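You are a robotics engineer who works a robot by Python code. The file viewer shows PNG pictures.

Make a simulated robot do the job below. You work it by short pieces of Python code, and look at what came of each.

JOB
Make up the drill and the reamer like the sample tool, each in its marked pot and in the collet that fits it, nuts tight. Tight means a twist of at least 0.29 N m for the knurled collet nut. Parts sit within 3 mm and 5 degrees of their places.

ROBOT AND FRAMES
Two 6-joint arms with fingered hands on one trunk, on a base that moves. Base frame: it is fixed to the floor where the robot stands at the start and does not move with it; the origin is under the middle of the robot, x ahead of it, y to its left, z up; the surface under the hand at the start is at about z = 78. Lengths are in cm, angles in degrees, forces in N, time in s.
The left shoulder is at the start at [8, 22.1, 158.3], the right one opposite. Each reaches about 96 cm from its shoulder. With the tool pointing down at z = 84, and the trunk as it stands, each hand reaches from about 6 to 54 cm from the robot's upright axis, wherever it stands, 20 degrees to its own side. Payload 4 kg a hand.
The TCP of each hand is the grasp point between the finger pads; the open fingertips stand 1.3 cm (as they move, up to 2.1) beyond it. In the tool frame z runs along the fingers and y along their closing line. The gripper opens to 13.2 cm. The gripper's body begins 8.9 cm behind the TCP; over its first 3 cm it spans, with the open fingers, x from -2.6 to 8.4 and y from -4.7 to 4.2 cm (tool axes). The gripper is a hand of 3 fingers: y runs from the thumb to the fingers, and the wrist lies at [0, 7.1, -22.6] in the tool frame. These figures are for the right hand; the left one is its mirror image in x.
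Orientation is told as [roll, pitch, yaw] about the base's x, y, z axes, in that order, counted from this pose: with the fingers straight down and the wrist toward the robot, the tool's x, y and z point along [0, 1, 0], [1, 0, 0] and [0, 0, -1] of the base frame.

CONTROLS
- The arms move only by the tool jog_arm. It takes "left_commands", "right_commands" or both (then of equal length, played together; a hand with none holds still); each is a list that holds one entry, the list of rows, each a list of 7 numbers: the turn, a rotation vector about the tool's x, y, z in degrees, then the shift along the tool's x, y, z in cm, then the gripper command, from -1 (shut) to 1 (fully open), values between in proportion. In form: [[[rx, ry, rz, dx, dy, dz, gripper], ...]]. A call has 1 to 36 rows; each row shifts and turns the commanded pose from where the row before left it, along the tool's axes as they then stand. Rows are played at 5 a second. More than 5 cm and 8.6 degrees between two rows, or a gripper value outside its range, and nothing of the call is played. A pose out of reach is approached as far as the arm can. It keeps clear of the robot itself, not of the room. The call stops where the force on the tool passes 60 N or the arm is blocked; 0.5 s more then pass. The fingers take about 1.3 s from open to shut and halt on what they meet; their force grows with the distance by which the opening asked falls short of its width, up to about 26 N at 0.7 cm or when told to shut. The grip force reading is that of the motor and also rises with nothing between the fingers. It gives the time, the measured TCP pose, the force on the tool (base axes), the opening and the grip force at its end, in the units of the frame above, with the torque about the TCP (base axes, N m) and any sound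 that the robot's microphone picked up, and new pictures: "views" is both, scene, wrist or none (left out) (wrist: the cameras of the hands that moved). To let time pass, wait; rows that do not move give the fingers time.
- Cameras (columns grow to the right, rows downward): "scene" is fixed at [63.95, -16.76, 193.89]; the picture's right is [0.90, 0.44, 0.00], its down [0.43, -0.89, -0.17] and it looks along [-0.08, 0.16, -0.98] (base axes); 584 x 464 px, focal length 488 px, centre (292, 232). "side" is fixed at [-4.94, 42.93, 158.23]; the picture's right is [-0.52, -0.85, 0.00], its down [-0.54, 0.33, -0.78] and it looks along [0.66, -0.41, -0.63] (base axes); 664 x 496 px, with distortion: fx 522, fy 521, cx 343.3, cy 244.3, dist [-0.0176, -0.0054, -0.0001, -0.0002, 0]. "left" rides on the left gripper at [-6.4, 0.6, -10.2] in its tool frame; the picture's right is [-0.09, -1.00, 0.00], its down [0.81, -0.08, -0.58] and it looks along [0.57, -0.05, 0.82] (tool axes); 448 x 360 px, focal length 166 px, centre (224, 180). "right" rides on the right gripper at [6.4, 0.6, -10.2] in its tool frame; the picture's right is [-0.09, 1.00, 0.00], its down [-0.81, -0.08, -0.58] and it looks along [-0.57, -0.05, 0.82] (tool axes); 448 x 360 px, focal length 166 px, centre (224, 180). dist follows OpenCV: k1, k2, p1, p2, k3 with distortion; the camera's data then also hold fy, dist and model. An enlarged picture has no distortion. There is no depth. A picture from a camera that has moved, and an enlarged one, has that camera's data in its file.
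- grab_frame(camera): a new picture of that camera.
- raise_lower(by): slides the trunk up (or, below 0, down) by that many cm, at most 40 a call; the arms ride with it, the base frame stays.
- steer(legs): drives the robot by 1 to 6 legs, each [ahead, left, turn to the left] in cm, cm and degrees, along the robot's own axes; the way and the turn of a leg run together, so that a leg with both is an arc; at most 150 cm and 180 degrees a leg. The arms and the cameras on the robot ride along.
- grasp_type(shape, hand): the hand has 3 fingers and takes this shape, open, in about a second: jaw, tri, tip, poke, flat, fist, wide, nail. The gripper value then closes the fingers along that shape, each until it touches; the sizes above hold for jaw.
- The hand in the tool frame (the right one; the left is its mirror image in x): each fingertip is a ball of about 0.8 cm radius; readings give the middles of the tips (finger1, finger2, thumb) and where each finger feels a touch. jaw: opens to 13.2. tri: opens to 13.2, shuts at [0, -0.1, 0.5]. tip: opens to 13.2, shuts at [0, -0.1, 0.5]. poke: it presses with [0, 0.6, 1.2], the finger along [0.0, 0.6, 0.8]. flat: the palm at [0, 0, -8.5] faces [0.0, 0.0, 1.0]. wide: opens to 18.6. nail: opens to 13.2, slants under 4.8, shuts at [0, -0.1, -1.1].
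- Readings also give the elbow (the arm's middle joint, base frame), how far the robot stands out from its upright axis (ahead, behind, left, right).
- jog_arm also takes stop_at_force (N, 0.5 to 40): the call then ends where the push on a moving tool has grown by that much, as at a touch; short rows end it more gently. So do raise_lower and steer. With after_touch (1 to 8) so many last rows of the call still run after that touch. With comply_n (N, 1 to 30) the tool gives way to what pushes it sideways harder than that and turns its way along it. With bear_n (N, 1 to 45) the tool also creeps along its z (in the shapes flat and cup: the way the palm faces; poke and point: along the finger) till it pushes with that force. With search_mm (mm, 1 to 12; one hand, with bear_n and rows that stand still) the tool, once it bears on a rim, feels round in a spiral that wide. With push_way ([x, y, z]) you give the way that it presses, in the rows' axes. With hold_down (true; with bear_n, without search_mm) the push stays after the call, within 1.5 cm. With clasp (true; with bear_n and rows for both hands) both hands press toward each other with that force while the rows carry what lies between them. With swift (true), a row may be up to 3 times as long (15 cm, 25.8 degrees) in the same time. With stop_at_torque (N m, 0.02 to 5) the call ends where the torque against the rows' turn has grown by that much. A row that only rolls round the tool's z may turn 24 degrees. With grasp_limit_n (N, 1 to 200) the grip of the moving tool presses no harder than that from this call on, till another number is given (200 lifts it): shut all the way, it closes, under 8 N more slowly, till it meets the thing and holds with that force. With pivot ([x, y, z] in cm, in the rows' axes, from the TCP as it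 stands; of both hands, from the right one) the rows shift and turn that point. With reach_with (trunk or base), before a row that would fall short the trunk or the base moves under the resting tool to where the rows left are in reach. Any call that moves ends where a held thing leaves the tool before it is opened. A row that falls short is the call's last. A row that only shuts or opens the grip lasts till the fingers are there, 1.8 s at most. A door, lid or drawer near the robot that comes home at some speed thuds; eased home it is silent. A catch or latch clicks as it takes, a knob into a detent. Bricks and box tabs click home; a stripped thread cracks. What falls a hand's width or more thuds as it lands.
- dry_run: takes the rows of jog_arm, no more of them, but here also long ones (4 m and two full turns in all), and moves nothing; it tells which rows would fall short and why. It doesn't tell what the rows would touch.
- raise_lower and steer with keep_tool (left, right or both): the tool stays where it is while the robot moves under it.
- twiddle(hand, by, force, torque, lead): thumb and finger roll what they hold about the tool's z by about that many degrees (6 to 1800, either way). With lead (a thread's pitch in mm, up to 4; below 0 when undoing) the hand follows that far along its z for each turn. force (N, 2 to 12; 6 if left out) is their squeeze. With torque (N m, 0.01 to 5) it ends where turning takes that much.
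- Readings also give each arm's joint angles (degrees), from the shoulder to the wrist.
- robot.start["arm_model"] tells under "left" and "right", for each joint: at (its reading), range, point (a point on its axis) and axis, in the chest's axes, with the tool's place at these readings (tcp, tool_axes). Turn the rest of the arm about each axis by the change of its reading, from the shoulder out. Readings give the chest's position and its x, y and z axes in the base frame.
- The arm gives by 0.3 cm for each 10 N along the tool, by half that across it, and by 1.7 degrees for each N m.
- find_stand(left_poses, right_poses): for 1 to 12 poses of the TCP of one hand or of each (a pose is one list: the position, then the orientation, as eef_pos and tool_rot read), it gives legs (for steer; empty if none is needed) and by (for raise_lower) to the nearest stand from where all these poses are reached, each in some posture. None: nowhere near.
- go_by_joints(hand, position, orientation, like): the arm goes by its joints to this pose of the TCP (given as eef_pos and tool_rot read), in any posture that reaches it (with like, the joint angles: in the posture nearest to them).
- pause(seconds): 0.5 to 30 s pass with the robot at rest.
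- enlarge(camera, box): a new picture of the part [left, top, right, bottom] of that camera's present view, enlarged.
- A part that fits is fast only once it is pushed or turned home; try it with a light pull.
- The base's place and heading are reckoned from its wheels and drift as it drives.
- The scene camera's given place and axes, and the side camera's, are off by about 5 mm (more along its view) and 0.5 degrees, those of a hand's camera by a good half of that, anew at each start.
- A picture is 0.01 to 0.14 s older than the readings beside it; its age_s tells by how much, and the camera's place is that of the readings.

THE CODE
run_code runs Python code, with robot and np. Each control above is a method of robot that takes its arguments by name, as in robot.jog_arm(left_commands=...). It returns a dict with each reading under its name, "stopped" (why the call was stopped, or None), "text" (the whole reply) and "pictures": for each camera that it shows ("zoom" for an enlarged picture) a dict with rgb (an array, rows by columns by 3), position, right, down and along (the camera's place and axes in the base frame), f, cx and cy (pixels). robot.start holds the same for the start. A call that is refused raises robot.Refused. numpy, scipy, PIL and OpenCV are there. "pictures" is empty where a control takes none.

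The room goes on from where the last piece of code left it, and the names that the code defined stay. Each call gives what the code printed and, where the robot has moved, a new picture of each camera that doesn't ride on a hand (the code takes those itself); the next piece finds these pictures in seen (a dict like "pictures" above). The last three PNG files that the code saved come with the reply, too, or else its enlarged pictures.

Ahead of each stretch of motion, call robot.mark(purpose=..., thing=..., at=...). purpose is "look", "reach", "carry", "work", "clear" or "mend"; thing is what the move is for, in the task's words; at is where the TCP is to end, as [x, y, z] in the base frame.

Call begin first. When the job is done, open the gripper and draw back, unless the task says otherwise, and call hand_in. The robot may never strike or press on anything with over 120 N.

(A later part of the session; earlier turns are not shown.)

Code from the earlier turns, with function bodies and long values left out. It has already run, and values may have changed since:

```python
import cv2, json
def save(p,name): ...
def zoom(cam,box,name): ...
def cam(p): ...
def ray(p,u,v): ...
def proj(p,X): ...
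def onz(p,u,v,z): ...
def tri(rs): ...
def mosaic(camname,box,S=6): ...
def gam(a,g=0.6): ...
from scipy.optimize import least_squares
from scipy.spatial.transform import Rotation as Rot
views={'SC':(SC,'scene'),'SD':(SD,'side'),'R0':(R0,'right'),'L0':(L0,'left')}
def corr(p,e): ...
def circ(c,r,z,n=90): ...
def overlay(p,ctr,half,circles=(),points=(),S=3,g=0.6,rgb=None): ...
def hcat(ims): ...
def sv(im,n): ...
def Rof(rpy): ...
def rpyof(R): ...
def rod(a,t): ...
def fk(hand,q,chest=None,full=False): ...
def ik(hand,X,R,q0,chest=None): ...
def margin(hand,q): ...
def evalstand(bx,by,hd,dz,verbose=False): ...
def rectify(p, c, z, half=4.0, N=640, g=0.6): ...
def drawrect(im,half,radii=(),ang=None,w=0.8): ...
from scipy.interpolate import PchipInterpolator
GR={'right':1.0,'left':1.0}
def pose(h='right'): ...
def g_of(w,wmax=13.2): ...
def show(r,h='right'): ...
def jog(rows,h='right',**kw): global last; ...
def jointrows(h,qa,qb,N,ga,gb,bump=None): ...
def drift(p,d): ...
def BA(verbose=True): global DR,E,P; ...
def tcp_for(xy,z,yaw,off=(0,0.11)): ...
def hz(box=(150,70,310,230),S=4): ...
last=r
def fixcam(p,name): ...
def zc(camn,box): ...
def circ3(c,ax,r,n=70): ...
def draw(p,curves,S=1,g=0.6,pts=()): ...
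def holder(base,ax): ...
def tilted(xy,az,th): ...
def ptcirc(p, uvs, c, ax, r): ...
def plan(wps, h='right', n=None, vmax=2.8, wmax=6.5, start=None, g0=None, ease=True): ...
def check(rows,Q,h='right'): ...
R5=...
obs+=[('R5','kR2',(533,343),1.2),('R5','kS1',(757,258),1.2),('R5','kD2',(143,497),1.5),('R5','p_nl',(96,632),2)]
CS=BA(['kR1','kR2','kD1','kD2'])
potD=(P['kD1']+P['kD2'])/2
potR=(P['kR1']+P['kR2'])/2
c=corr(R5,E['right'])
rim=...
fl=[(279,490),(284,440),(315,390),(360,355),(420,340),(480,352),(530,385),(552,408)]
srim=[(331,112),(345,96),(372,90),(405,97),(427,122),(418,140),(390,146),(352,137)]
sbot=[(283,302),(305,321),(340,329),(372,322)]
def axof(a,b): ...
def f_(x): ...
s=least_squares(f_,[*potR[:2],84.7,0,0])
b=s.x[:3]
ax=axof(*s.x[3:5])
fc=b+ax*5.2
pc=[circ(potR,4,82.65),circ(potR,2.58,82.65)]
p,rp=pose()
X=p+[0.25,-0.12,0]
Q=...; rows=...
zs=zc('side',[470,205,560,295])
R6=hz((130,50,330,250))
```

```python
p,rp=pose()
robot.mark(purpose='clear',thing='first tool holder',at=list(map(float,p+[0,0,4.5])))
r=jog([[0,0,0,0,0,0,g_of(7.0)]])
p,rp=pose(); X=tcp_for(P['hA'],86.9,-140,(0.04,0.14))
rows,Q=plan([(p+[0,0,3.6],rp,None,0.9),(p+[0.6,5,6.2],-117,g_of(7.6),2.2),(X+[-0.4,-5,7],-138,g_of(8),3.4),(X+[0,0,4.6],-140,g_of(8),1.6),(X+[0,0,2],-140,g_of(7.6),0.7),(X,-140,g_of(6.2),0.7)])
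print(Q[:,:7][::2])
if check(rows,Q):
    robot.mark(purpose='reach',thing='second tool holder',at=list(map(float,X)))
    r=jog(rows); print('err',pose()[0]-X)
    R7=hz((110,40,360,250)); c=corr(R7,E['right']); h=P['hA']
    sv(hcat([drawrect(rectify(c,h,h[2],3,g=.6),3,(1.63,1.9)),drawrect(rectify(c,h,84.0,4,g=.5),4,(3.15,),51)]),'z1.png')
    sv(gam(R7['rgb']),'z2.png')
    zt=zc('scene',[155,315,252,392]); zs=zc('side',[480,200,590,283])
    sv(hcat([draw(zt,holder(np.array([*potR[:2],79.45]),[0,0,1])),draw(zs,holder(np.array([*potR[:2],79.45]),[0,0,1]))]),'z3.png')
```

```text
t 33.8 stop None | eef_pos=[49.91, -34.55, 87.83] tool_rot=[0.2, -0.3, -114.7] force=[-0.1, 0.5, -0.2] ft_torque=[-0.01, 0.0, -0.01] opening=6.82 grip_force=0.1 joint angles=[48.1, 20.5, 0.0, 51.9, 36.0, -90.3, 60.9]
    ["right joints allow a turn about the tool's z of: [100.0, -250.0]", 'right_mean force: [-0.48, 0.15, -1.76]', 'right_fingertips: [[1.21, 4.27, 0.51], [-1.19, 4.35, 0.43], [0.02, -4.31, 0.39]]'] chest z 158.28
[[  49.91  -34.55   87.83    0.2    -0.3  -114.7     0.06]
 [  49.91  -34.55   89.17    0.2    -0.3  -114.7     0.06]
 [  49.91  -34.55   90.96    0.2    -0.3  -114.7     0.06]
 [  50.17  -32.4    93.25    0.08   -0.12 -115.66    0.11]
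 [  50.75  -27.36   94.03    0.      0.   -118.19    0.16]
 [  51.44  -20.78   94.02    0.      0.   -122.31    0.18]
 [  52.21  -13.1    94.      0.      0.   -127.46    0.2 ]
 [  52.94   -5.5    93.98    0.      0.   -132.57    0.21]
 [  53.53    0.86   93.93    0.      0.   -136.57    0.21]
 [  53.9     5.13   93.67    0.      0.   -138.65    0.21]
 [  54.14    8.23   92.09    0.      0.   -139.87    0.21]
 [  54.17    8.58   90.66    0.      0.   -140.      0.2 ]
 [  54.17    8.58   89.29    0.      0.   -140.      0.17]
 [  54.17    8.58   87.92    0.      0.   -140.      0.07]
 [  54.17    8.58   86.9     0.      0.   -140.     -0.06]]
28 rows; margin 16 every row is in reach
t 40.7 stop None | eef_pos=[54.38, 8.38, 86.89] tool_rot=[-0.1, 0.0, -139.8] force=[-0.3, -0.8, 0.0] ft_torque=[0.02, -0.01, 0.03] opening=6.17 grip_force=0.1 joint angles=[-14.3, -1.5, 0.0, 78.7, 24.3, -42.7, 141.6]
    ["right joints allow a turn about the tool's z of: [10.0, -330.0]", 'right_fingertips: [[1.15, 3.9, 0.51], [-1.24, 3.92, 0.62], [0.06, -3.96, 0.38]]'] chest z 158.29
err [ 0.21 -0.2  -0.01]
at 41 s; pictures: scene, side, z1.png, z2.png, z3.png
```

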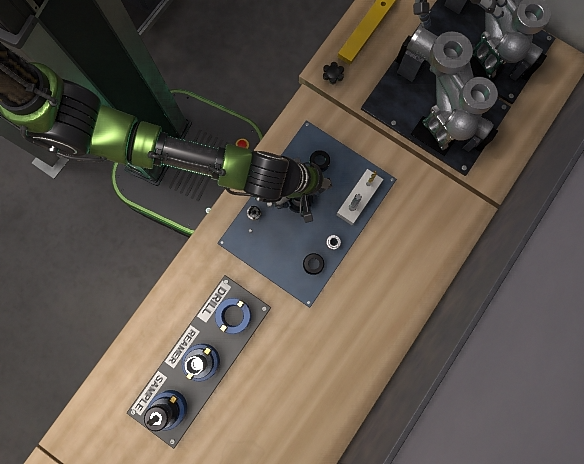

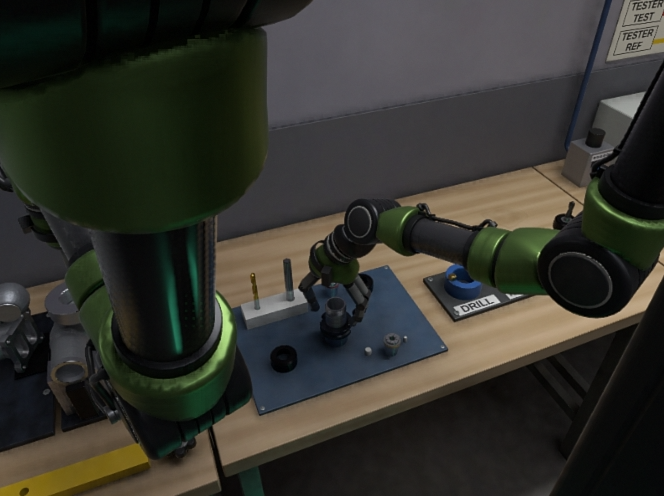

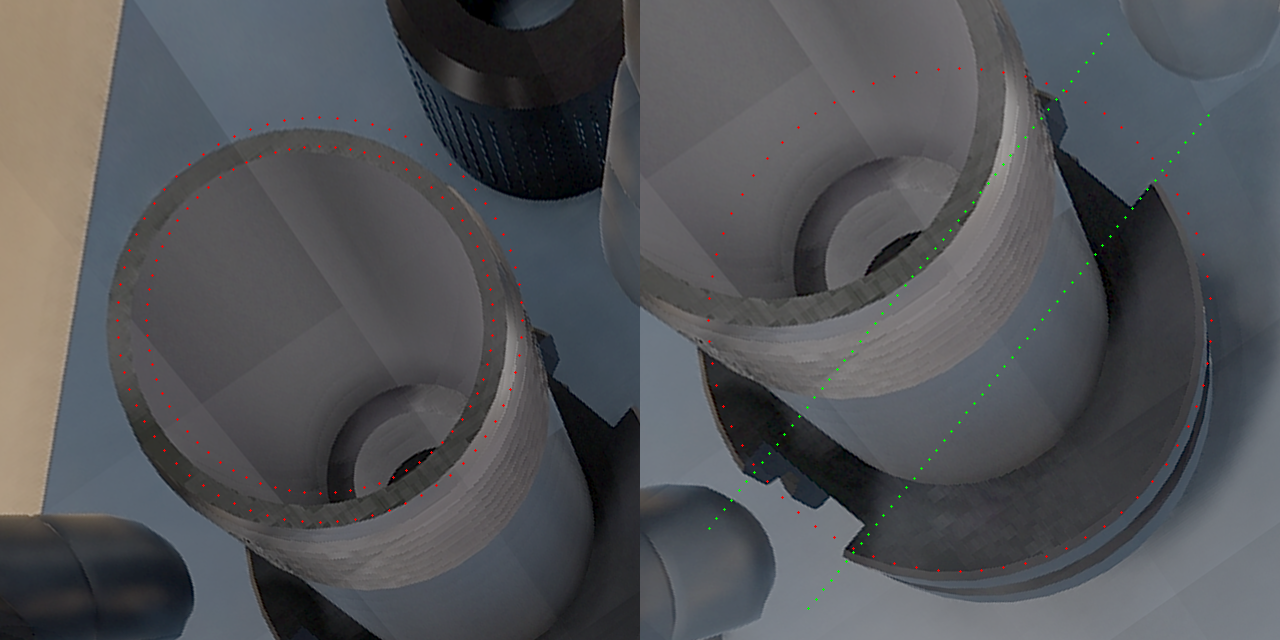

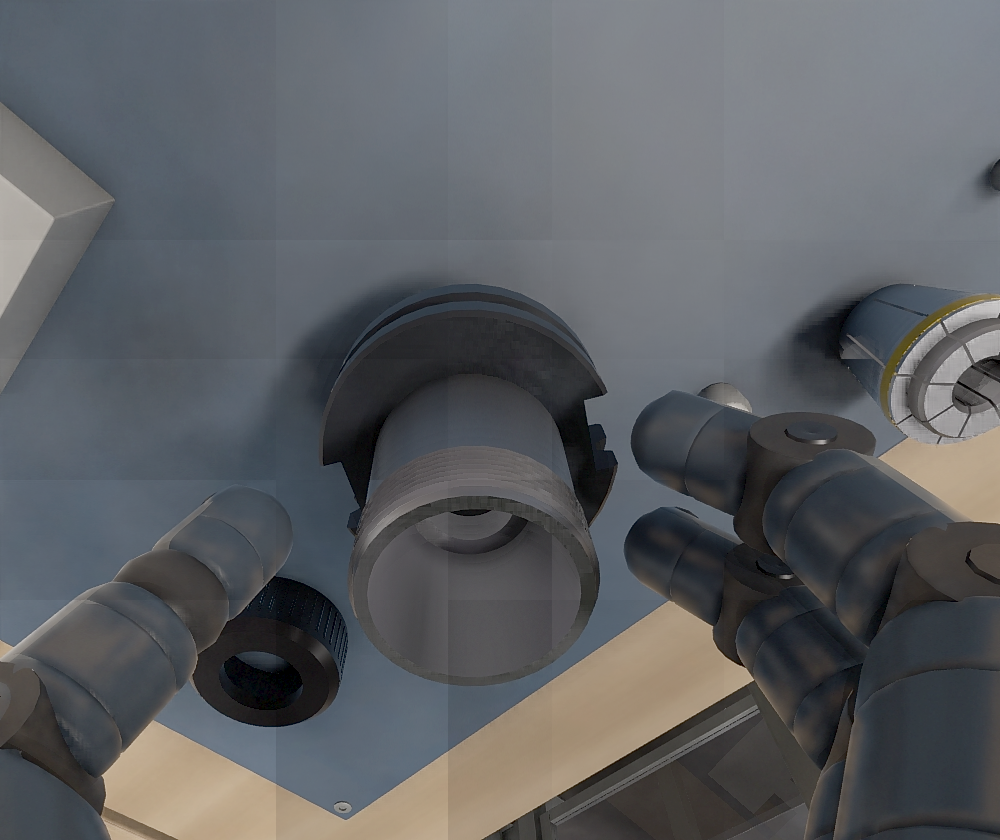

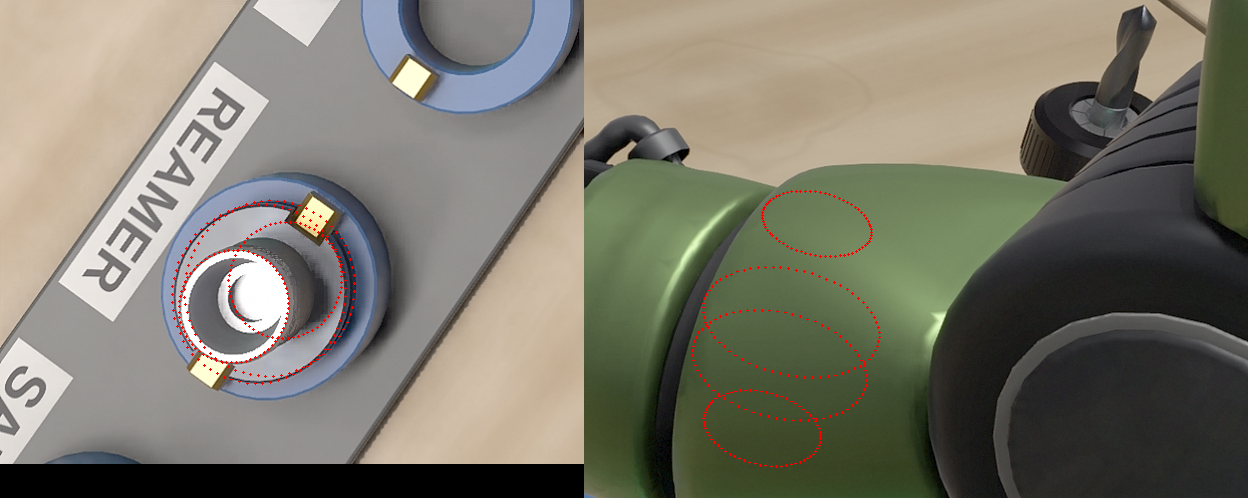

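```python
def cmdpose(h='right'):
    # commanded pose, from the dry run's fingertip places
    t=robot.dry_run(**{h+'_commands':[[[0,0,0,0,0,0,GR[h]]]]})['text']
    l=[x for x in t.split('\n') if x.startswith(h+' fingertips')][0]
    W=np.array(json.loads(l.split(': ')[-1])); p,rp=pose(h)
    return (W-np.array(last[h+'_fingertips'])@Rof(rp).T).mean(0)
print('cmd',cmdpose(),'meas',pose()[0])
def step(d,g=None,dyaw=0):
    R=Rof(pose()[1]); return [0.,0.,float(-dyaw),*map(float,R.T@np.array(d,float)),float(GR['right'] if g is None else g)]
X=tcp_for([54.0,8.40],86.9,-140,(0.04,0.14)); d=X-pose()[0]; print(d)
r=jog([step(d,g_of(5.4)),step([0,0,0],g_of(4.6)),step([0,0,0],-1)])
print('cmd',cmdpose(),'meas',pose()[0])
R8=hz((130,70,330,250)); c=corr(R8,E['right']); h=[54.0,8.40]
sv(hcat([drawrect(rectify(c,h,P['hA'][2],3,g=.6),3,(1.63,1.9)),drawrect(rectify(c,h,84.0,4,g=.5),4,(3.15,),51)]),'z1.png')
```

```text
cmd [54.42  8.52 86.84] meas [54.38  8.38 86.89]
[-0.3   0.14  0.01]
t 43.1 stop None | eef_pos=[54.09, 8.68, 86.73] tool_rot=[-0.1, -0.1, -140.0] force=[-1.2, -0.5, -0.1] ft_torque=[-0.08, 0.04, -0.07] opening=3.36 grip_force=26.5 joint angles=[-14.8, -1.8, 0.0, 79.0, 23.7, -42.6, 142.4]
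    ["right joints allow a turn about the tool's z of: [10.0, -330.0]", 'right_mean force: [-0.13, 0.03, -0.01]', 'right_fingertips: [[1.23, 2.4, 0.47], [-1.21, 2.07, 0.5], [0.01, -2.38, 0.3]]', 'right_touch: [[0.93, 1.91, 0.38], [-0.93, 1.64, 0.46], [-0.15, -1.83, 0.35]]'] chest z 158.29
cmd [54.06  8.66 86.89] meas [54.09  8.68 86.73]
at 43 s; pictures: scene, side, z1.png
```

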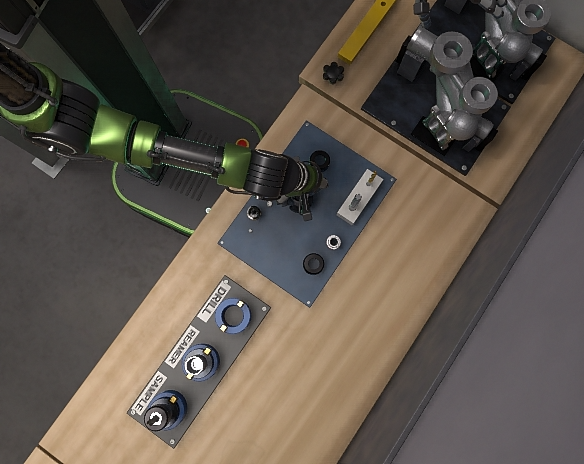

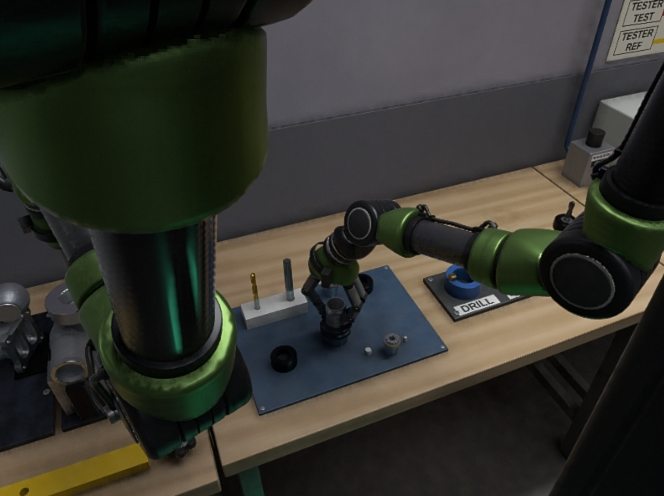

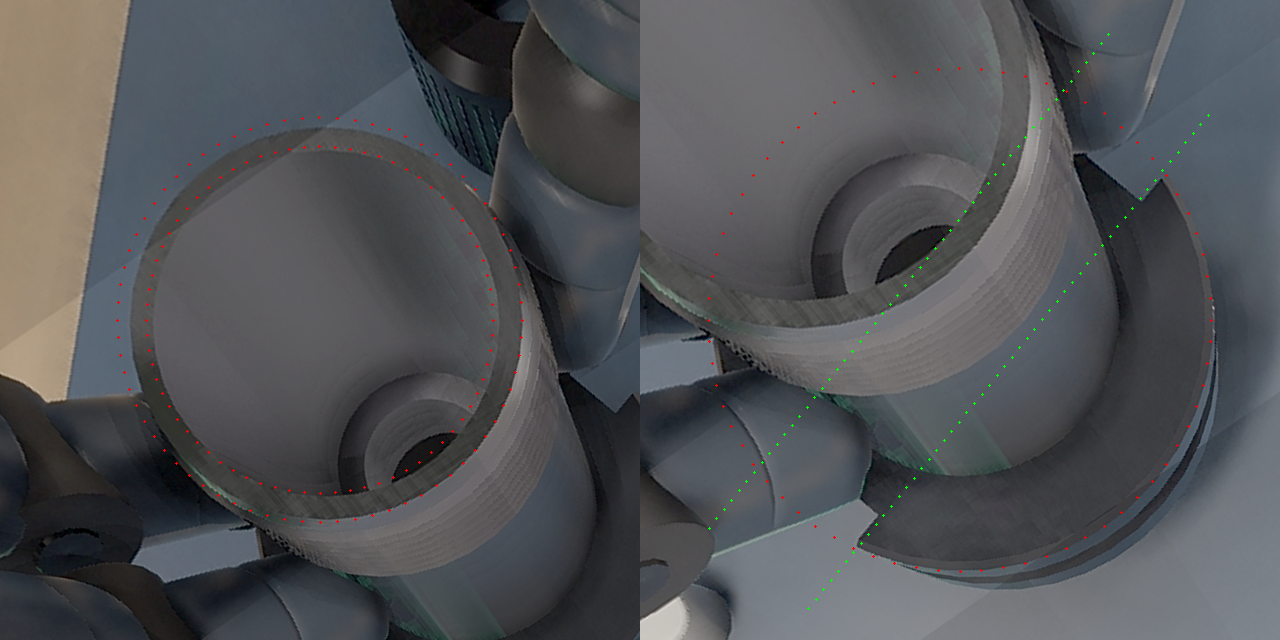

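```python
def here():
    return cmdpose(), pose()[1]
p,rp=here(); X=tcp_for(potD,92.3,-110.2,(0.22,0.12))
rows,Q=plan([(p+[0,0,1.5],rp,None,0.7),(p+[-0.3,-4,7],-136,None,2.0),([X[0]+.2,X[1]+4,94.4],-114,None,2.8),(X,-110.2,None,1.2)],start=(p,rp))
if check(rows,Q):
    robot.mark(purpose='carry',thing='second tool holder to the DRILL pot',at=list(map(float,X+[0,0,-4.7])))
    r=jog(rows); print('cmd',cmdpose(),X)
    R9=hz((120,30,340,250)); c=corr(R9,E['right'])
    zs=zc('side',[415,210,525,310])
    b=np.array([*potD[:2],84.2]); pc=[circ(potD,4,82.6),circ(potD,2.58,82.6)]
    sv(hcat([draw(c,holder(b,[0,0,1])+pc,1),draw(zs,holder(b,[0,0,1])+pc,1.5)]),'z1.png')
```

```text
19 rows; margin 19 every row is in reach
t 47.5 stop None | eef_pos=[51.73, -22.33, 92.13] tool_rot=[-0.1, 0.2, -110.2] force=[0.2, 0.7, -9.6] ft_torque=[0.04, 0.0, 0.02] opening=3.28 grip_force=25.5 joint angles=[34.9, 6.8, 0.0, 78.6, 38.9, -95.6, 75.8]
    ["right joints allow a turn about the tool's z of: [90.0, -40.0]", 'right_fingertips: [[1.23, 2.4, 0.47], [-1.21, 2.07, 0.5], [0.01, -2.38, 0.3]]', 'right_touch: [[0.87, 1.86, 0.52], [-0.9, 1.68, 0.46], [0.03, -1.83, 0.26]]'] chest z 158.26
cmd [ 51.83 -22.28  92.19] [ 51.8  -22.25  92.3 ]
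at 47 s; pictures: scene, side, z1.png
```

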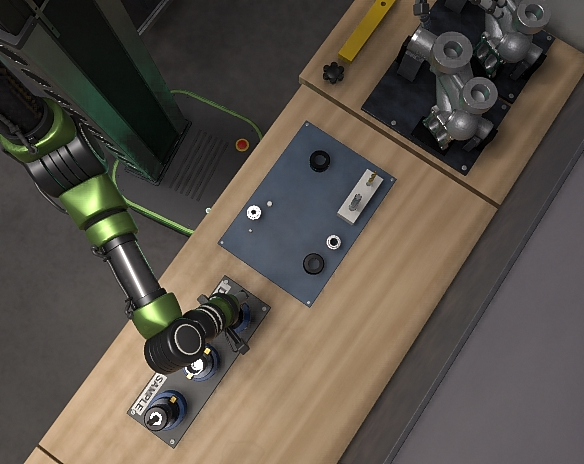

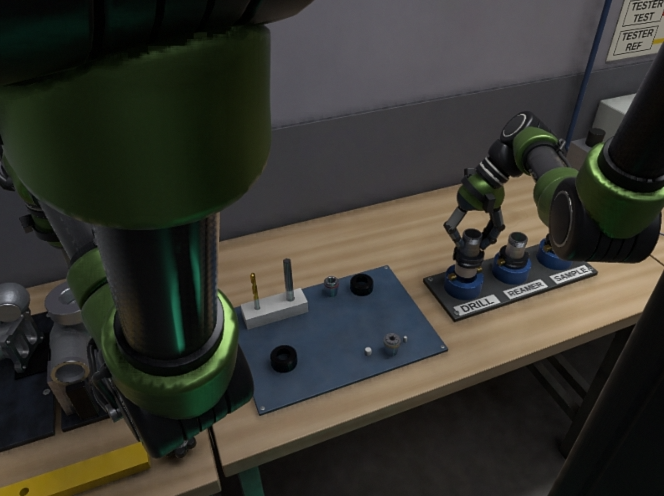

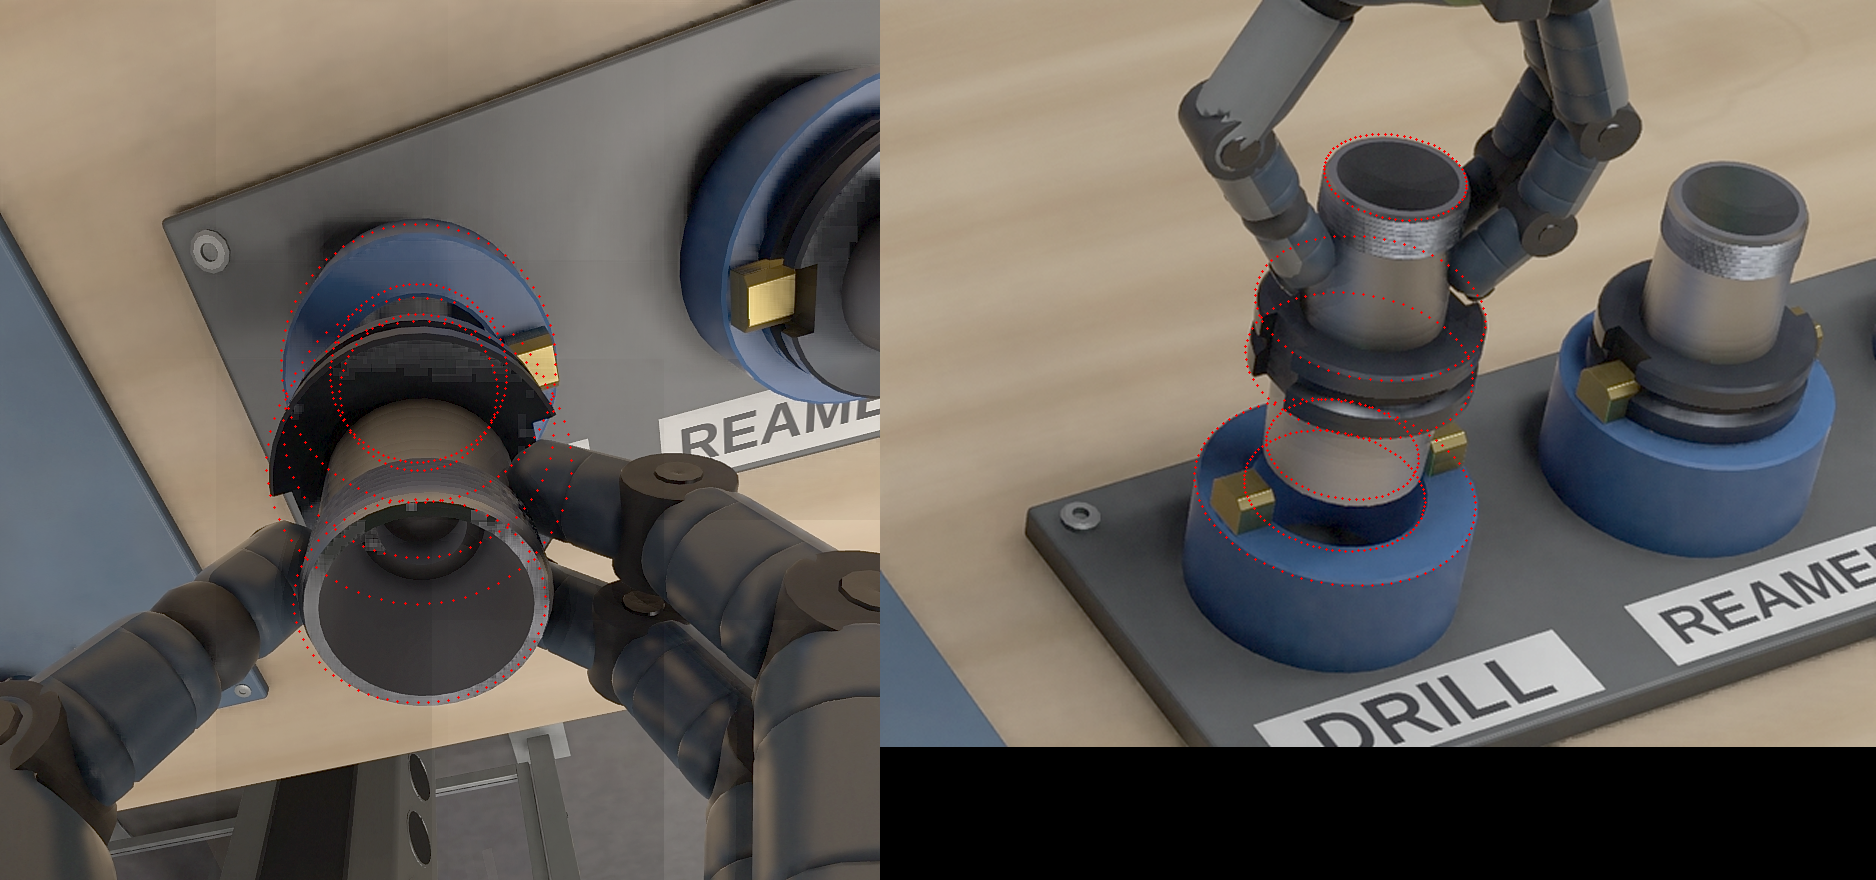

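```python
p,rp=here()
rows,Q=plan([(p+[0,0,-4.1],rp,None,0.5),(p+[0,0,-5.3],rp,None,0.25)],start=(p,rp))
r=jog(rows,stop_at_force=9)
zs=zc('side',[425,220,525,305]); R6=hz((130,50,330,250))
b=np.array([*potD[:2],79.45]); b2=np.array([*potR[:2],79.45])
sv(hcat([draw(zs,[holder(b,[0,0,1])[3],holder(b2,[0,0,1])[3]],1.5),gam(R6['rgb'])]),'z1.png')
```

```text
t 50.8 stop stopped in row 14 (right hand): the force on the tool changed by as much as was asked; the commanded pose now lies on the row's line, as far along as the tool got | eef_pos=[51.83, -22.35, 87.73] tool_rot=[0.0, 0.1, -110.3] force=[0.2, 1.7, -7.6] ft_torque=[-0.07, 0.01, 0.03] opening=3.28 grip_force=26.3 joint angles=[34.9, 9.0, 0.0, 67.9, 38.6, -89.0, 70.5]
    ["right joints allow a turn about the tool's z of: [90.0, -260.0]", "stopped in row 14 (right hand): the force on the tool changed by as much as was asked; the commanded pose now lies on the row's line, as far along as the tool got", 'right_fingertips: [[1.23, 2.3, 0.4], [-1.21, 2.07, 0.5], [0.01, -2.38, 0.3]]', 'right_touch: [[0.97, 1.85, 0.49], [-0.94, 1.5, 0.55], [0.01, -1.89, 0.3]]'] chest z 158.25
at 51 s; pictures: scene, side, z1.png
```

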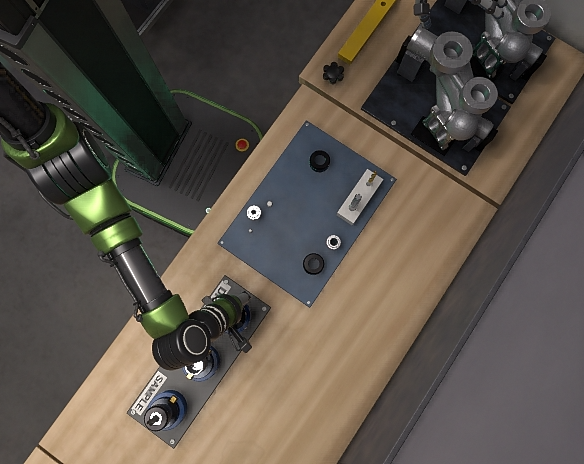

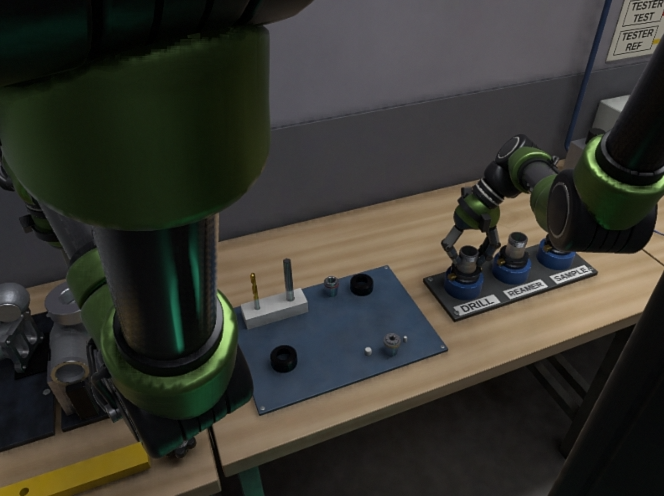

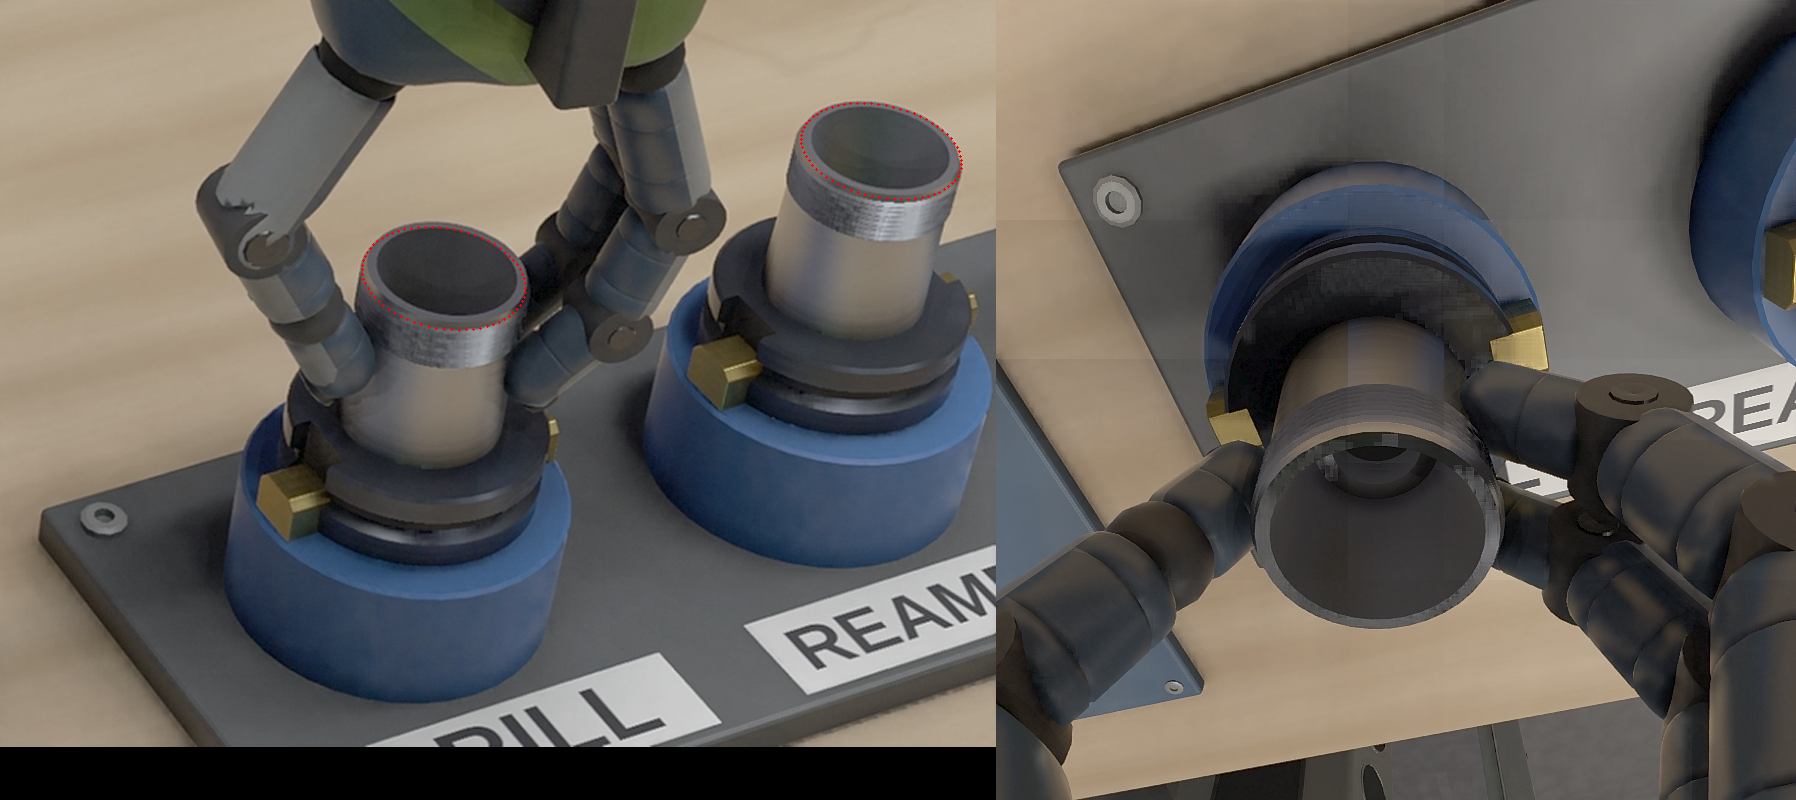

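```python
sd=CS['SD']; sc=CS['SC']
def width_px(p,X,half=40):
    u=proj(p,X); row=p['rgb'][int(u[1])-1:int(u[1])+2,int(u[0])-half:int(u[0])+half].astype(float).mean((0,2)); return row.round()
ims=[]
for n,rad in(('drill',0.5),('ream',0.8)):
    h=P[n]; ims.append(overlay(sd,[h[0],h[1],86.5],(60,160),[(h,rad,83.8),(h,rad,81.7),(h,rad,h[2]-(0.3 if n=='drill' else 0))],S=3)[0])
ims+=[drawrect(rectify(CS['R2'],P[n],82.9,2,N=480),2,(rad,1.25)) for n,rad in(('cY',.5),('cR',.8))]
sv(hcat(ims),'z2.png')
p,rp=here()
robot.mark(purpose='clear',thing='second tool holder',at=list(map(float,p+[0,0,4.5])))
r=jog([[0,0,0,0,0,0,g_of(6.6)]])
p,rp=here(); X=tcp_for(P['cR'],82.35,-150,(0.04,0.16))
rows,Q=plan([(p+[0,0,3.6],rp,None,0.9),(p+[2.5,4.5,5.5],-117,None,2.2),(X+[-1.8,-3.2,8.5],-146,None,3.0),(X+[0,0,4.2],-150,g_of(6.4),1.3)],start=(p,rp))
if check(rows,Q):
    robot.mark(purpose='reach',thing='red collet',at=list(map(float,X)))
    r=jog(rows); print('cmd',cmdpose(),X)
    R10=hz((110,30,340,230)); c=corr(R10,E['right']); h=P['cR']
    sv(hcat([gam(R10['rgb']),drawrect(rectify(c,h,h[2],2.5,g=.6),2.5,(.8,1.25))]),'z1.png')
```

```text
t 52.5 stop None | eef_pos=[51.72, -22.35, 87.61] tool_rot=[0.0, 0.2, -110.3] force=[-0.3, -0.2, 0.6] ft_torque=[0.0, 0.03, 0.01] opening=6.56 grip_force=0.0 joint angles=[35.0, 9.1, 0.0, 67.5, 38.7, -88.8, 70.2]
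    ["right joints allow a turn about the tool's z of: [90.0, -260.0]", 'right_mean force: [-0.08, 0.2, -1.02]', 'right_fingertips: [[1.26, 3.97, 0.49], [-1.19, 4.16, 0.43], [-0.01, -4.18, 0.42]]'] chest z 158.33
19 rows; margin 21 every row is in reach
t 56.8 stop None | eef_pos=[65.62, 2.93, 86.54] tool_rot=[-0.1, -0.1, -149.6] force=[0.1, -0.4, -0.7] ft_torque=[-0.03, 0.02, 0.01] opening=6.47 grip_force=0.0 joint angles=[-5.3, 15.1, 0.0, 57.7, 25.9, -38.4, 139.7]
    ["right joints allow a turn about the tool's z of: [10.0, -70.0]", 'right_fingertips: [[1.26, 3.97, 0.49], [-1.14, 4.01, 0.47], [0.03, -4.09, 0.32]]'] chest z 158.38
cmd [65.73  2.9  86.56] [65.76  2.84 82.35]
at 57 s; pictures: scene, side, z2.png, z1.png
```

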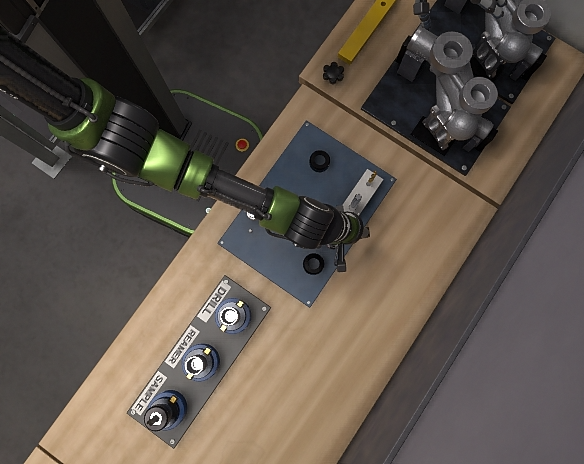

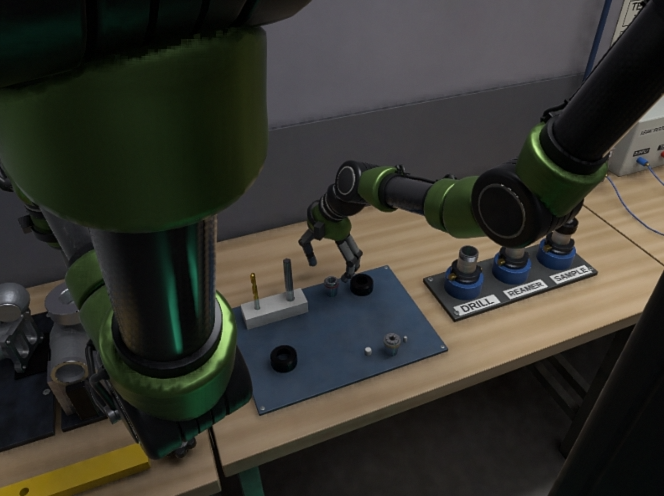

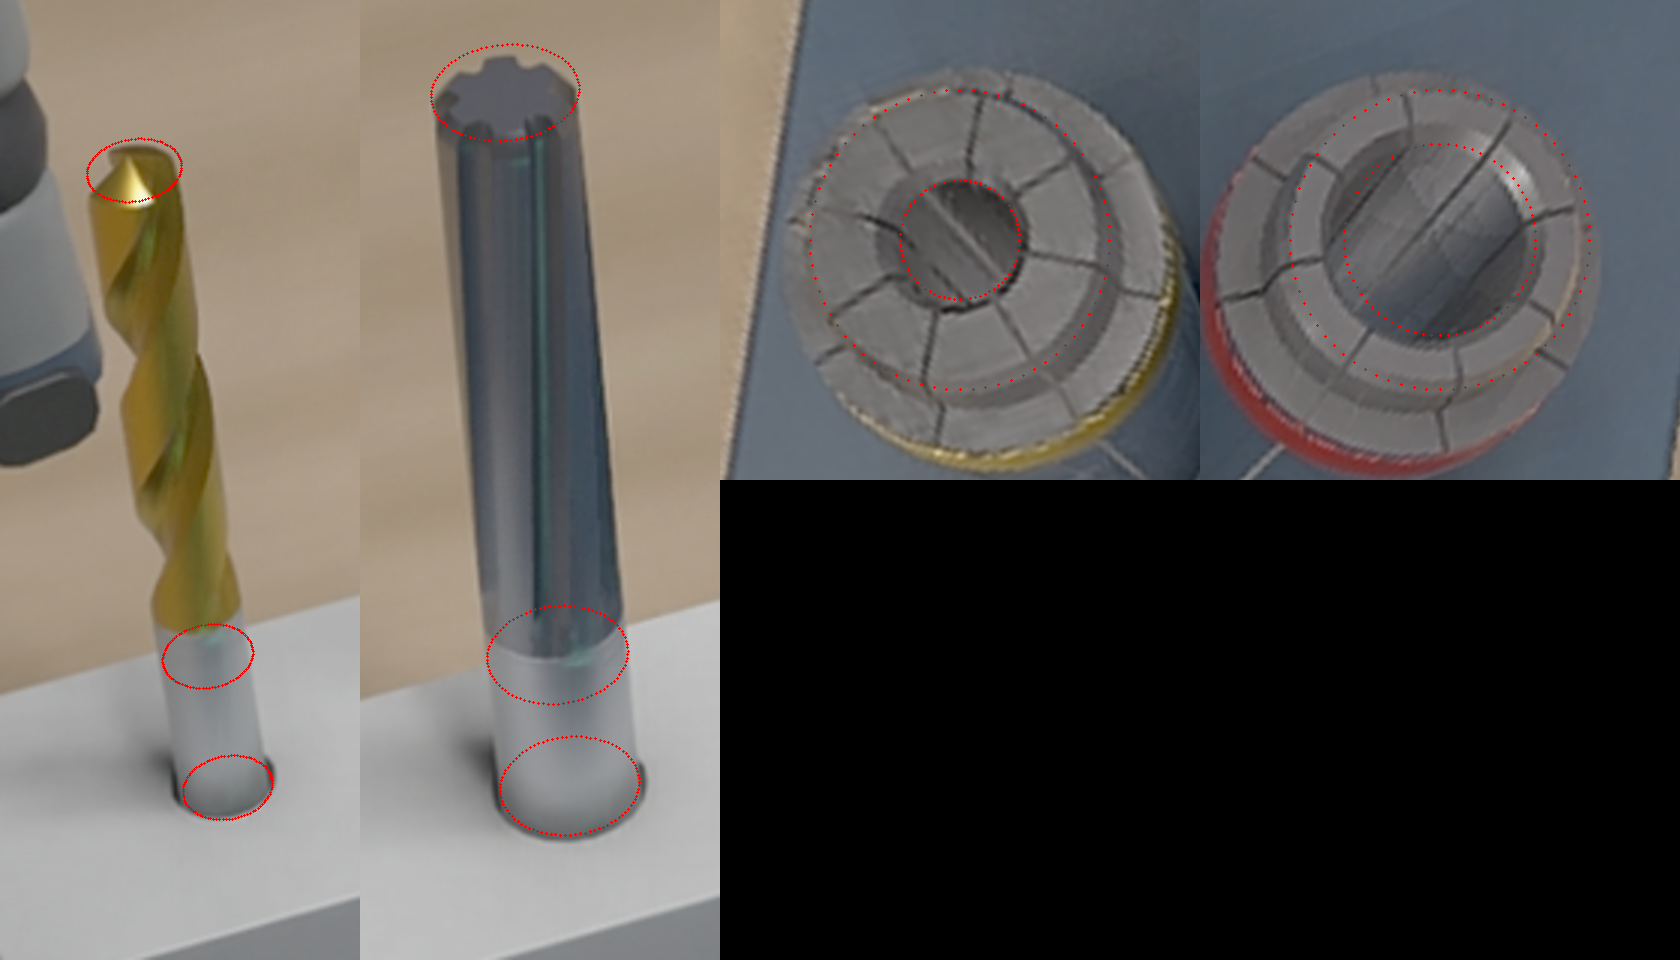

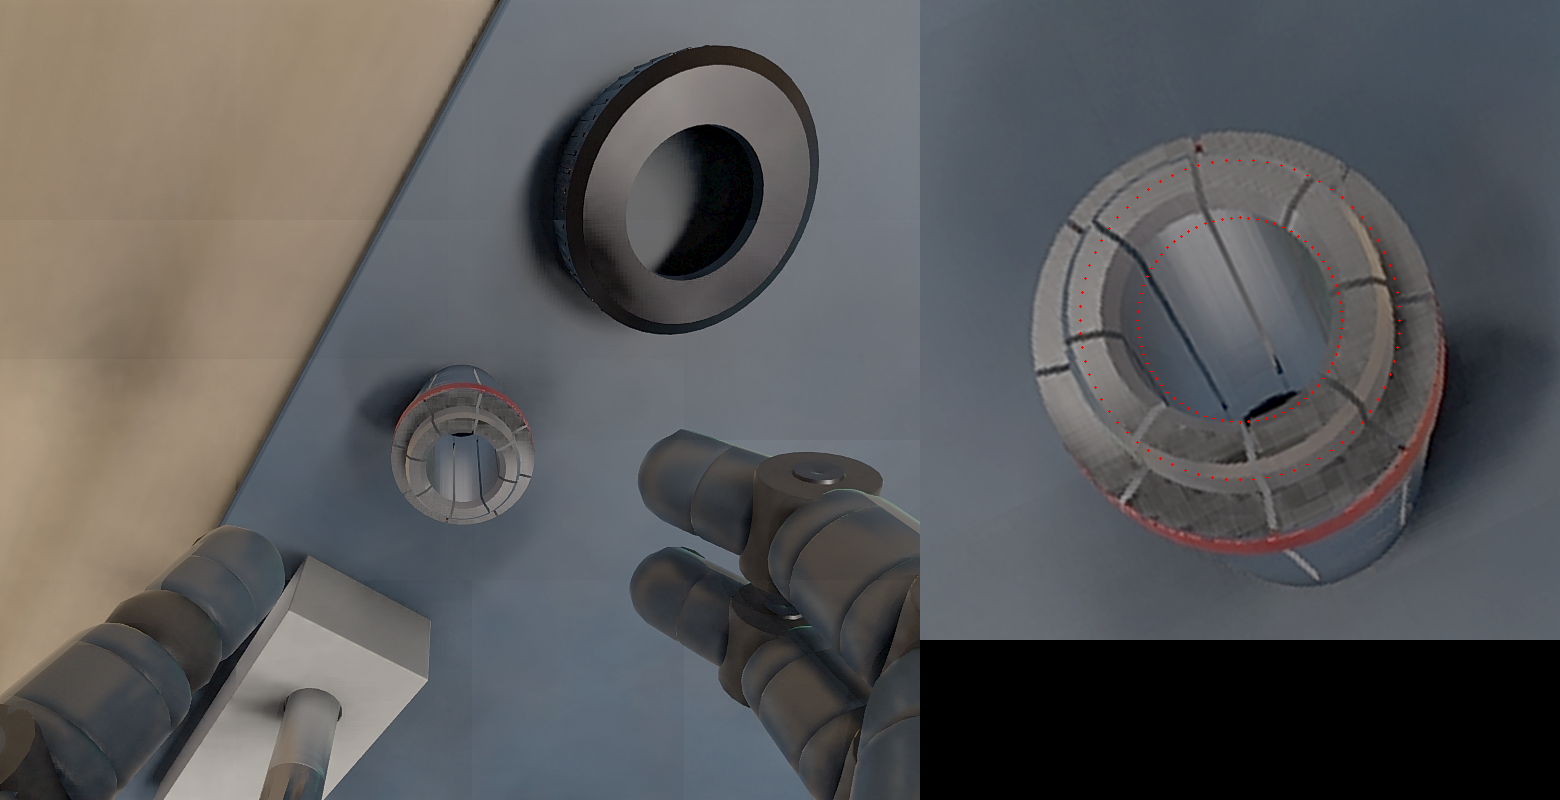

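```python
p,rp=here(); X=tcp_for([65.56,2.70],82.35,-150,(0.04,0.14))
rows,Q=plan([(X+[0,0,1.8],-150,g_of(5.8),0.65),(X,-150,g_of(4.8),0.55)],start=(p,rp))
r=jog(rows+[[0,0,0,0,0,0,g_of(4.0)],[0,0,0,0,0,0,-1]],grasp_limit_n=15)
print('cmd',cmdpose(),X)
R11=hz((150,90,310,230)); zs=zc('side',[285,235,385,310])
sv(hcat([gam(R11['rgb']),gam(zs['rgb'])]),'z1.png')
```

```text
t 60.6 stop None | eef_pos=[65.68, 2.92, 82.46] tool_rot=[0.2, 0.1, -150.2] force=[0.4, 0.4, 0.4] ft_torque=[0.04, 0.04, 0.02] opening=2.29 grip_force=15.3 joint angles=[-5.4, 20.0, 0.0, 42.2, 33.4, -28.5, 130.8]
    ["right joints allow a turn about the tool's z of: [10.0, -40.0]", 'right_mean force: [-0.13, 0.02, 0.06]', 'right_fingertips: [[1.18, 2.04, 0.47], [-1.24, 1.87, 0.54], [-0.02, -1.88, 0.41]]', 'right_touch: [[0.91, 1.63, 0.4], [-0.88, 1.44, 0.5], [-0.07, -1.29, 0.42]]'] chest z 158.38
cmd [65.67  2.71 82.41] [65.66  2.8  82.35]
at 61 s; pictures: scene, side, z1.png
```

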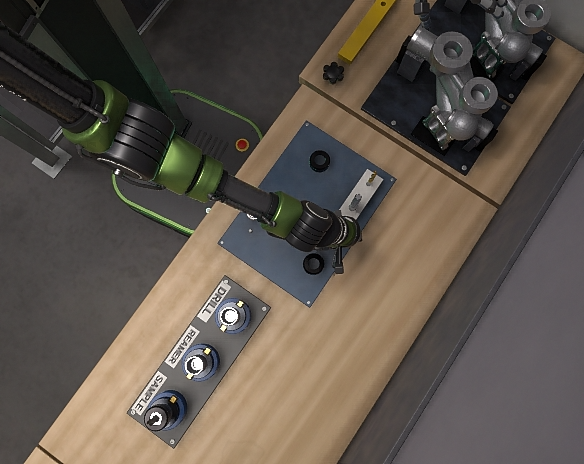

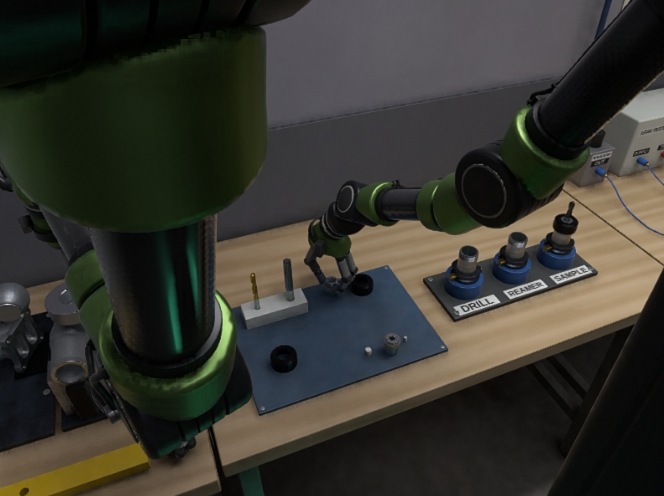

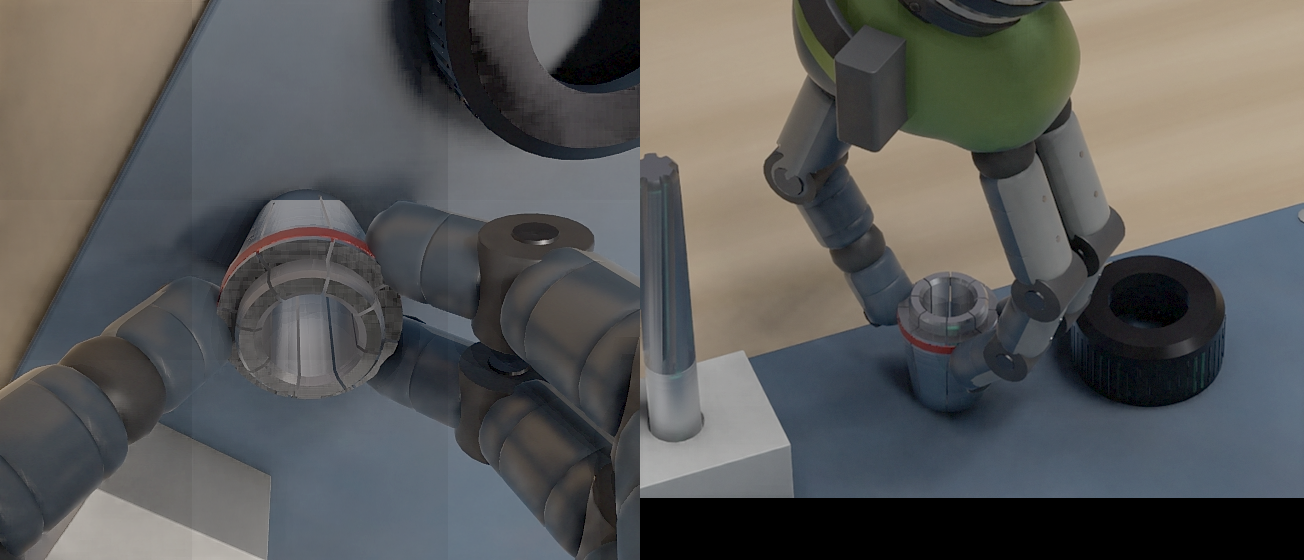

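```python
p,rp=here(); X=tcp_for(potR,94.0,-150,(0.08,0.25))
rows,Q=plan([(p+[0,0,1.6],rp,None,0.4),(p+[-1.2,-3,8],-150,None,2.0),(p+[-7,-15,13.3],-150,None,3.0),(X+[1.2,3.5,1.8],-150,None,3.0),(X,-150,None,1.2)],start=(p,rp))
def collet(top,ax=(0,0,1),rb=0.8):
    ax=np.array(ax,float)/np.linalg.norm(ax); top=np.array(top,float)
    return [circ3(top-ax*h,ax,r) for h,r in((0,1.22),(0.55,1.63),(4.1,1.12))]
if check(rows,Q):
    robot.mark(purpose='carry',thing='red collet to the holder in the REAMER pot',at=list(map(float,X+[0,0,-3.5])))
    r=jog(rows); print('cmd',cmdpose(),X)
    R12=hz((150,70,310,230)); c=corr(R12,E['right']); zs=zc('side',[470,190,570,265])
    cv_=collet([*potR[:2],94.5])+[circ(potR,1.63,89.35),circ(potR,1.88,89.35)]
    sv(hcat([draw(c,cv_,1.4),draw(zs,cv_,1.5)]),'z1.png')
```

```text
24 rows; margin 31 every row is in reach
t 65.8 stop None | eef_pos=[50.12, -34.74, 93.99] tool_rot=[0.1, 0.2, -150.2] force=[-1.0, -0.4, -1.2] ft_torque=[0.01, 0.0, 0.03] opening=2.21 grip_force=15.0 joint angles=[48.9, 9.8, 0.0, 77.7, 40.0, -80.5, 96.9]
    ["right joints allow a turn about the tool's z of: [60.0, -70.0]", 'right_fingertips: [[1.18, 2.04, 0.47], [-1.11, 1.75, 0.51], [0.08, -1.96, 0.36]]', 'right_touch: [[0.87, 1.47, 0.56], [-0.93, 1.49, 0.41], [0.02, -1.41, 0.36]]'] chest z 158.32
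cmd [ 50.14 -34.59  93.88] [ 50.21 -34.67  94.  ]
at 66 s; pictures: scene, side, z1.png
```

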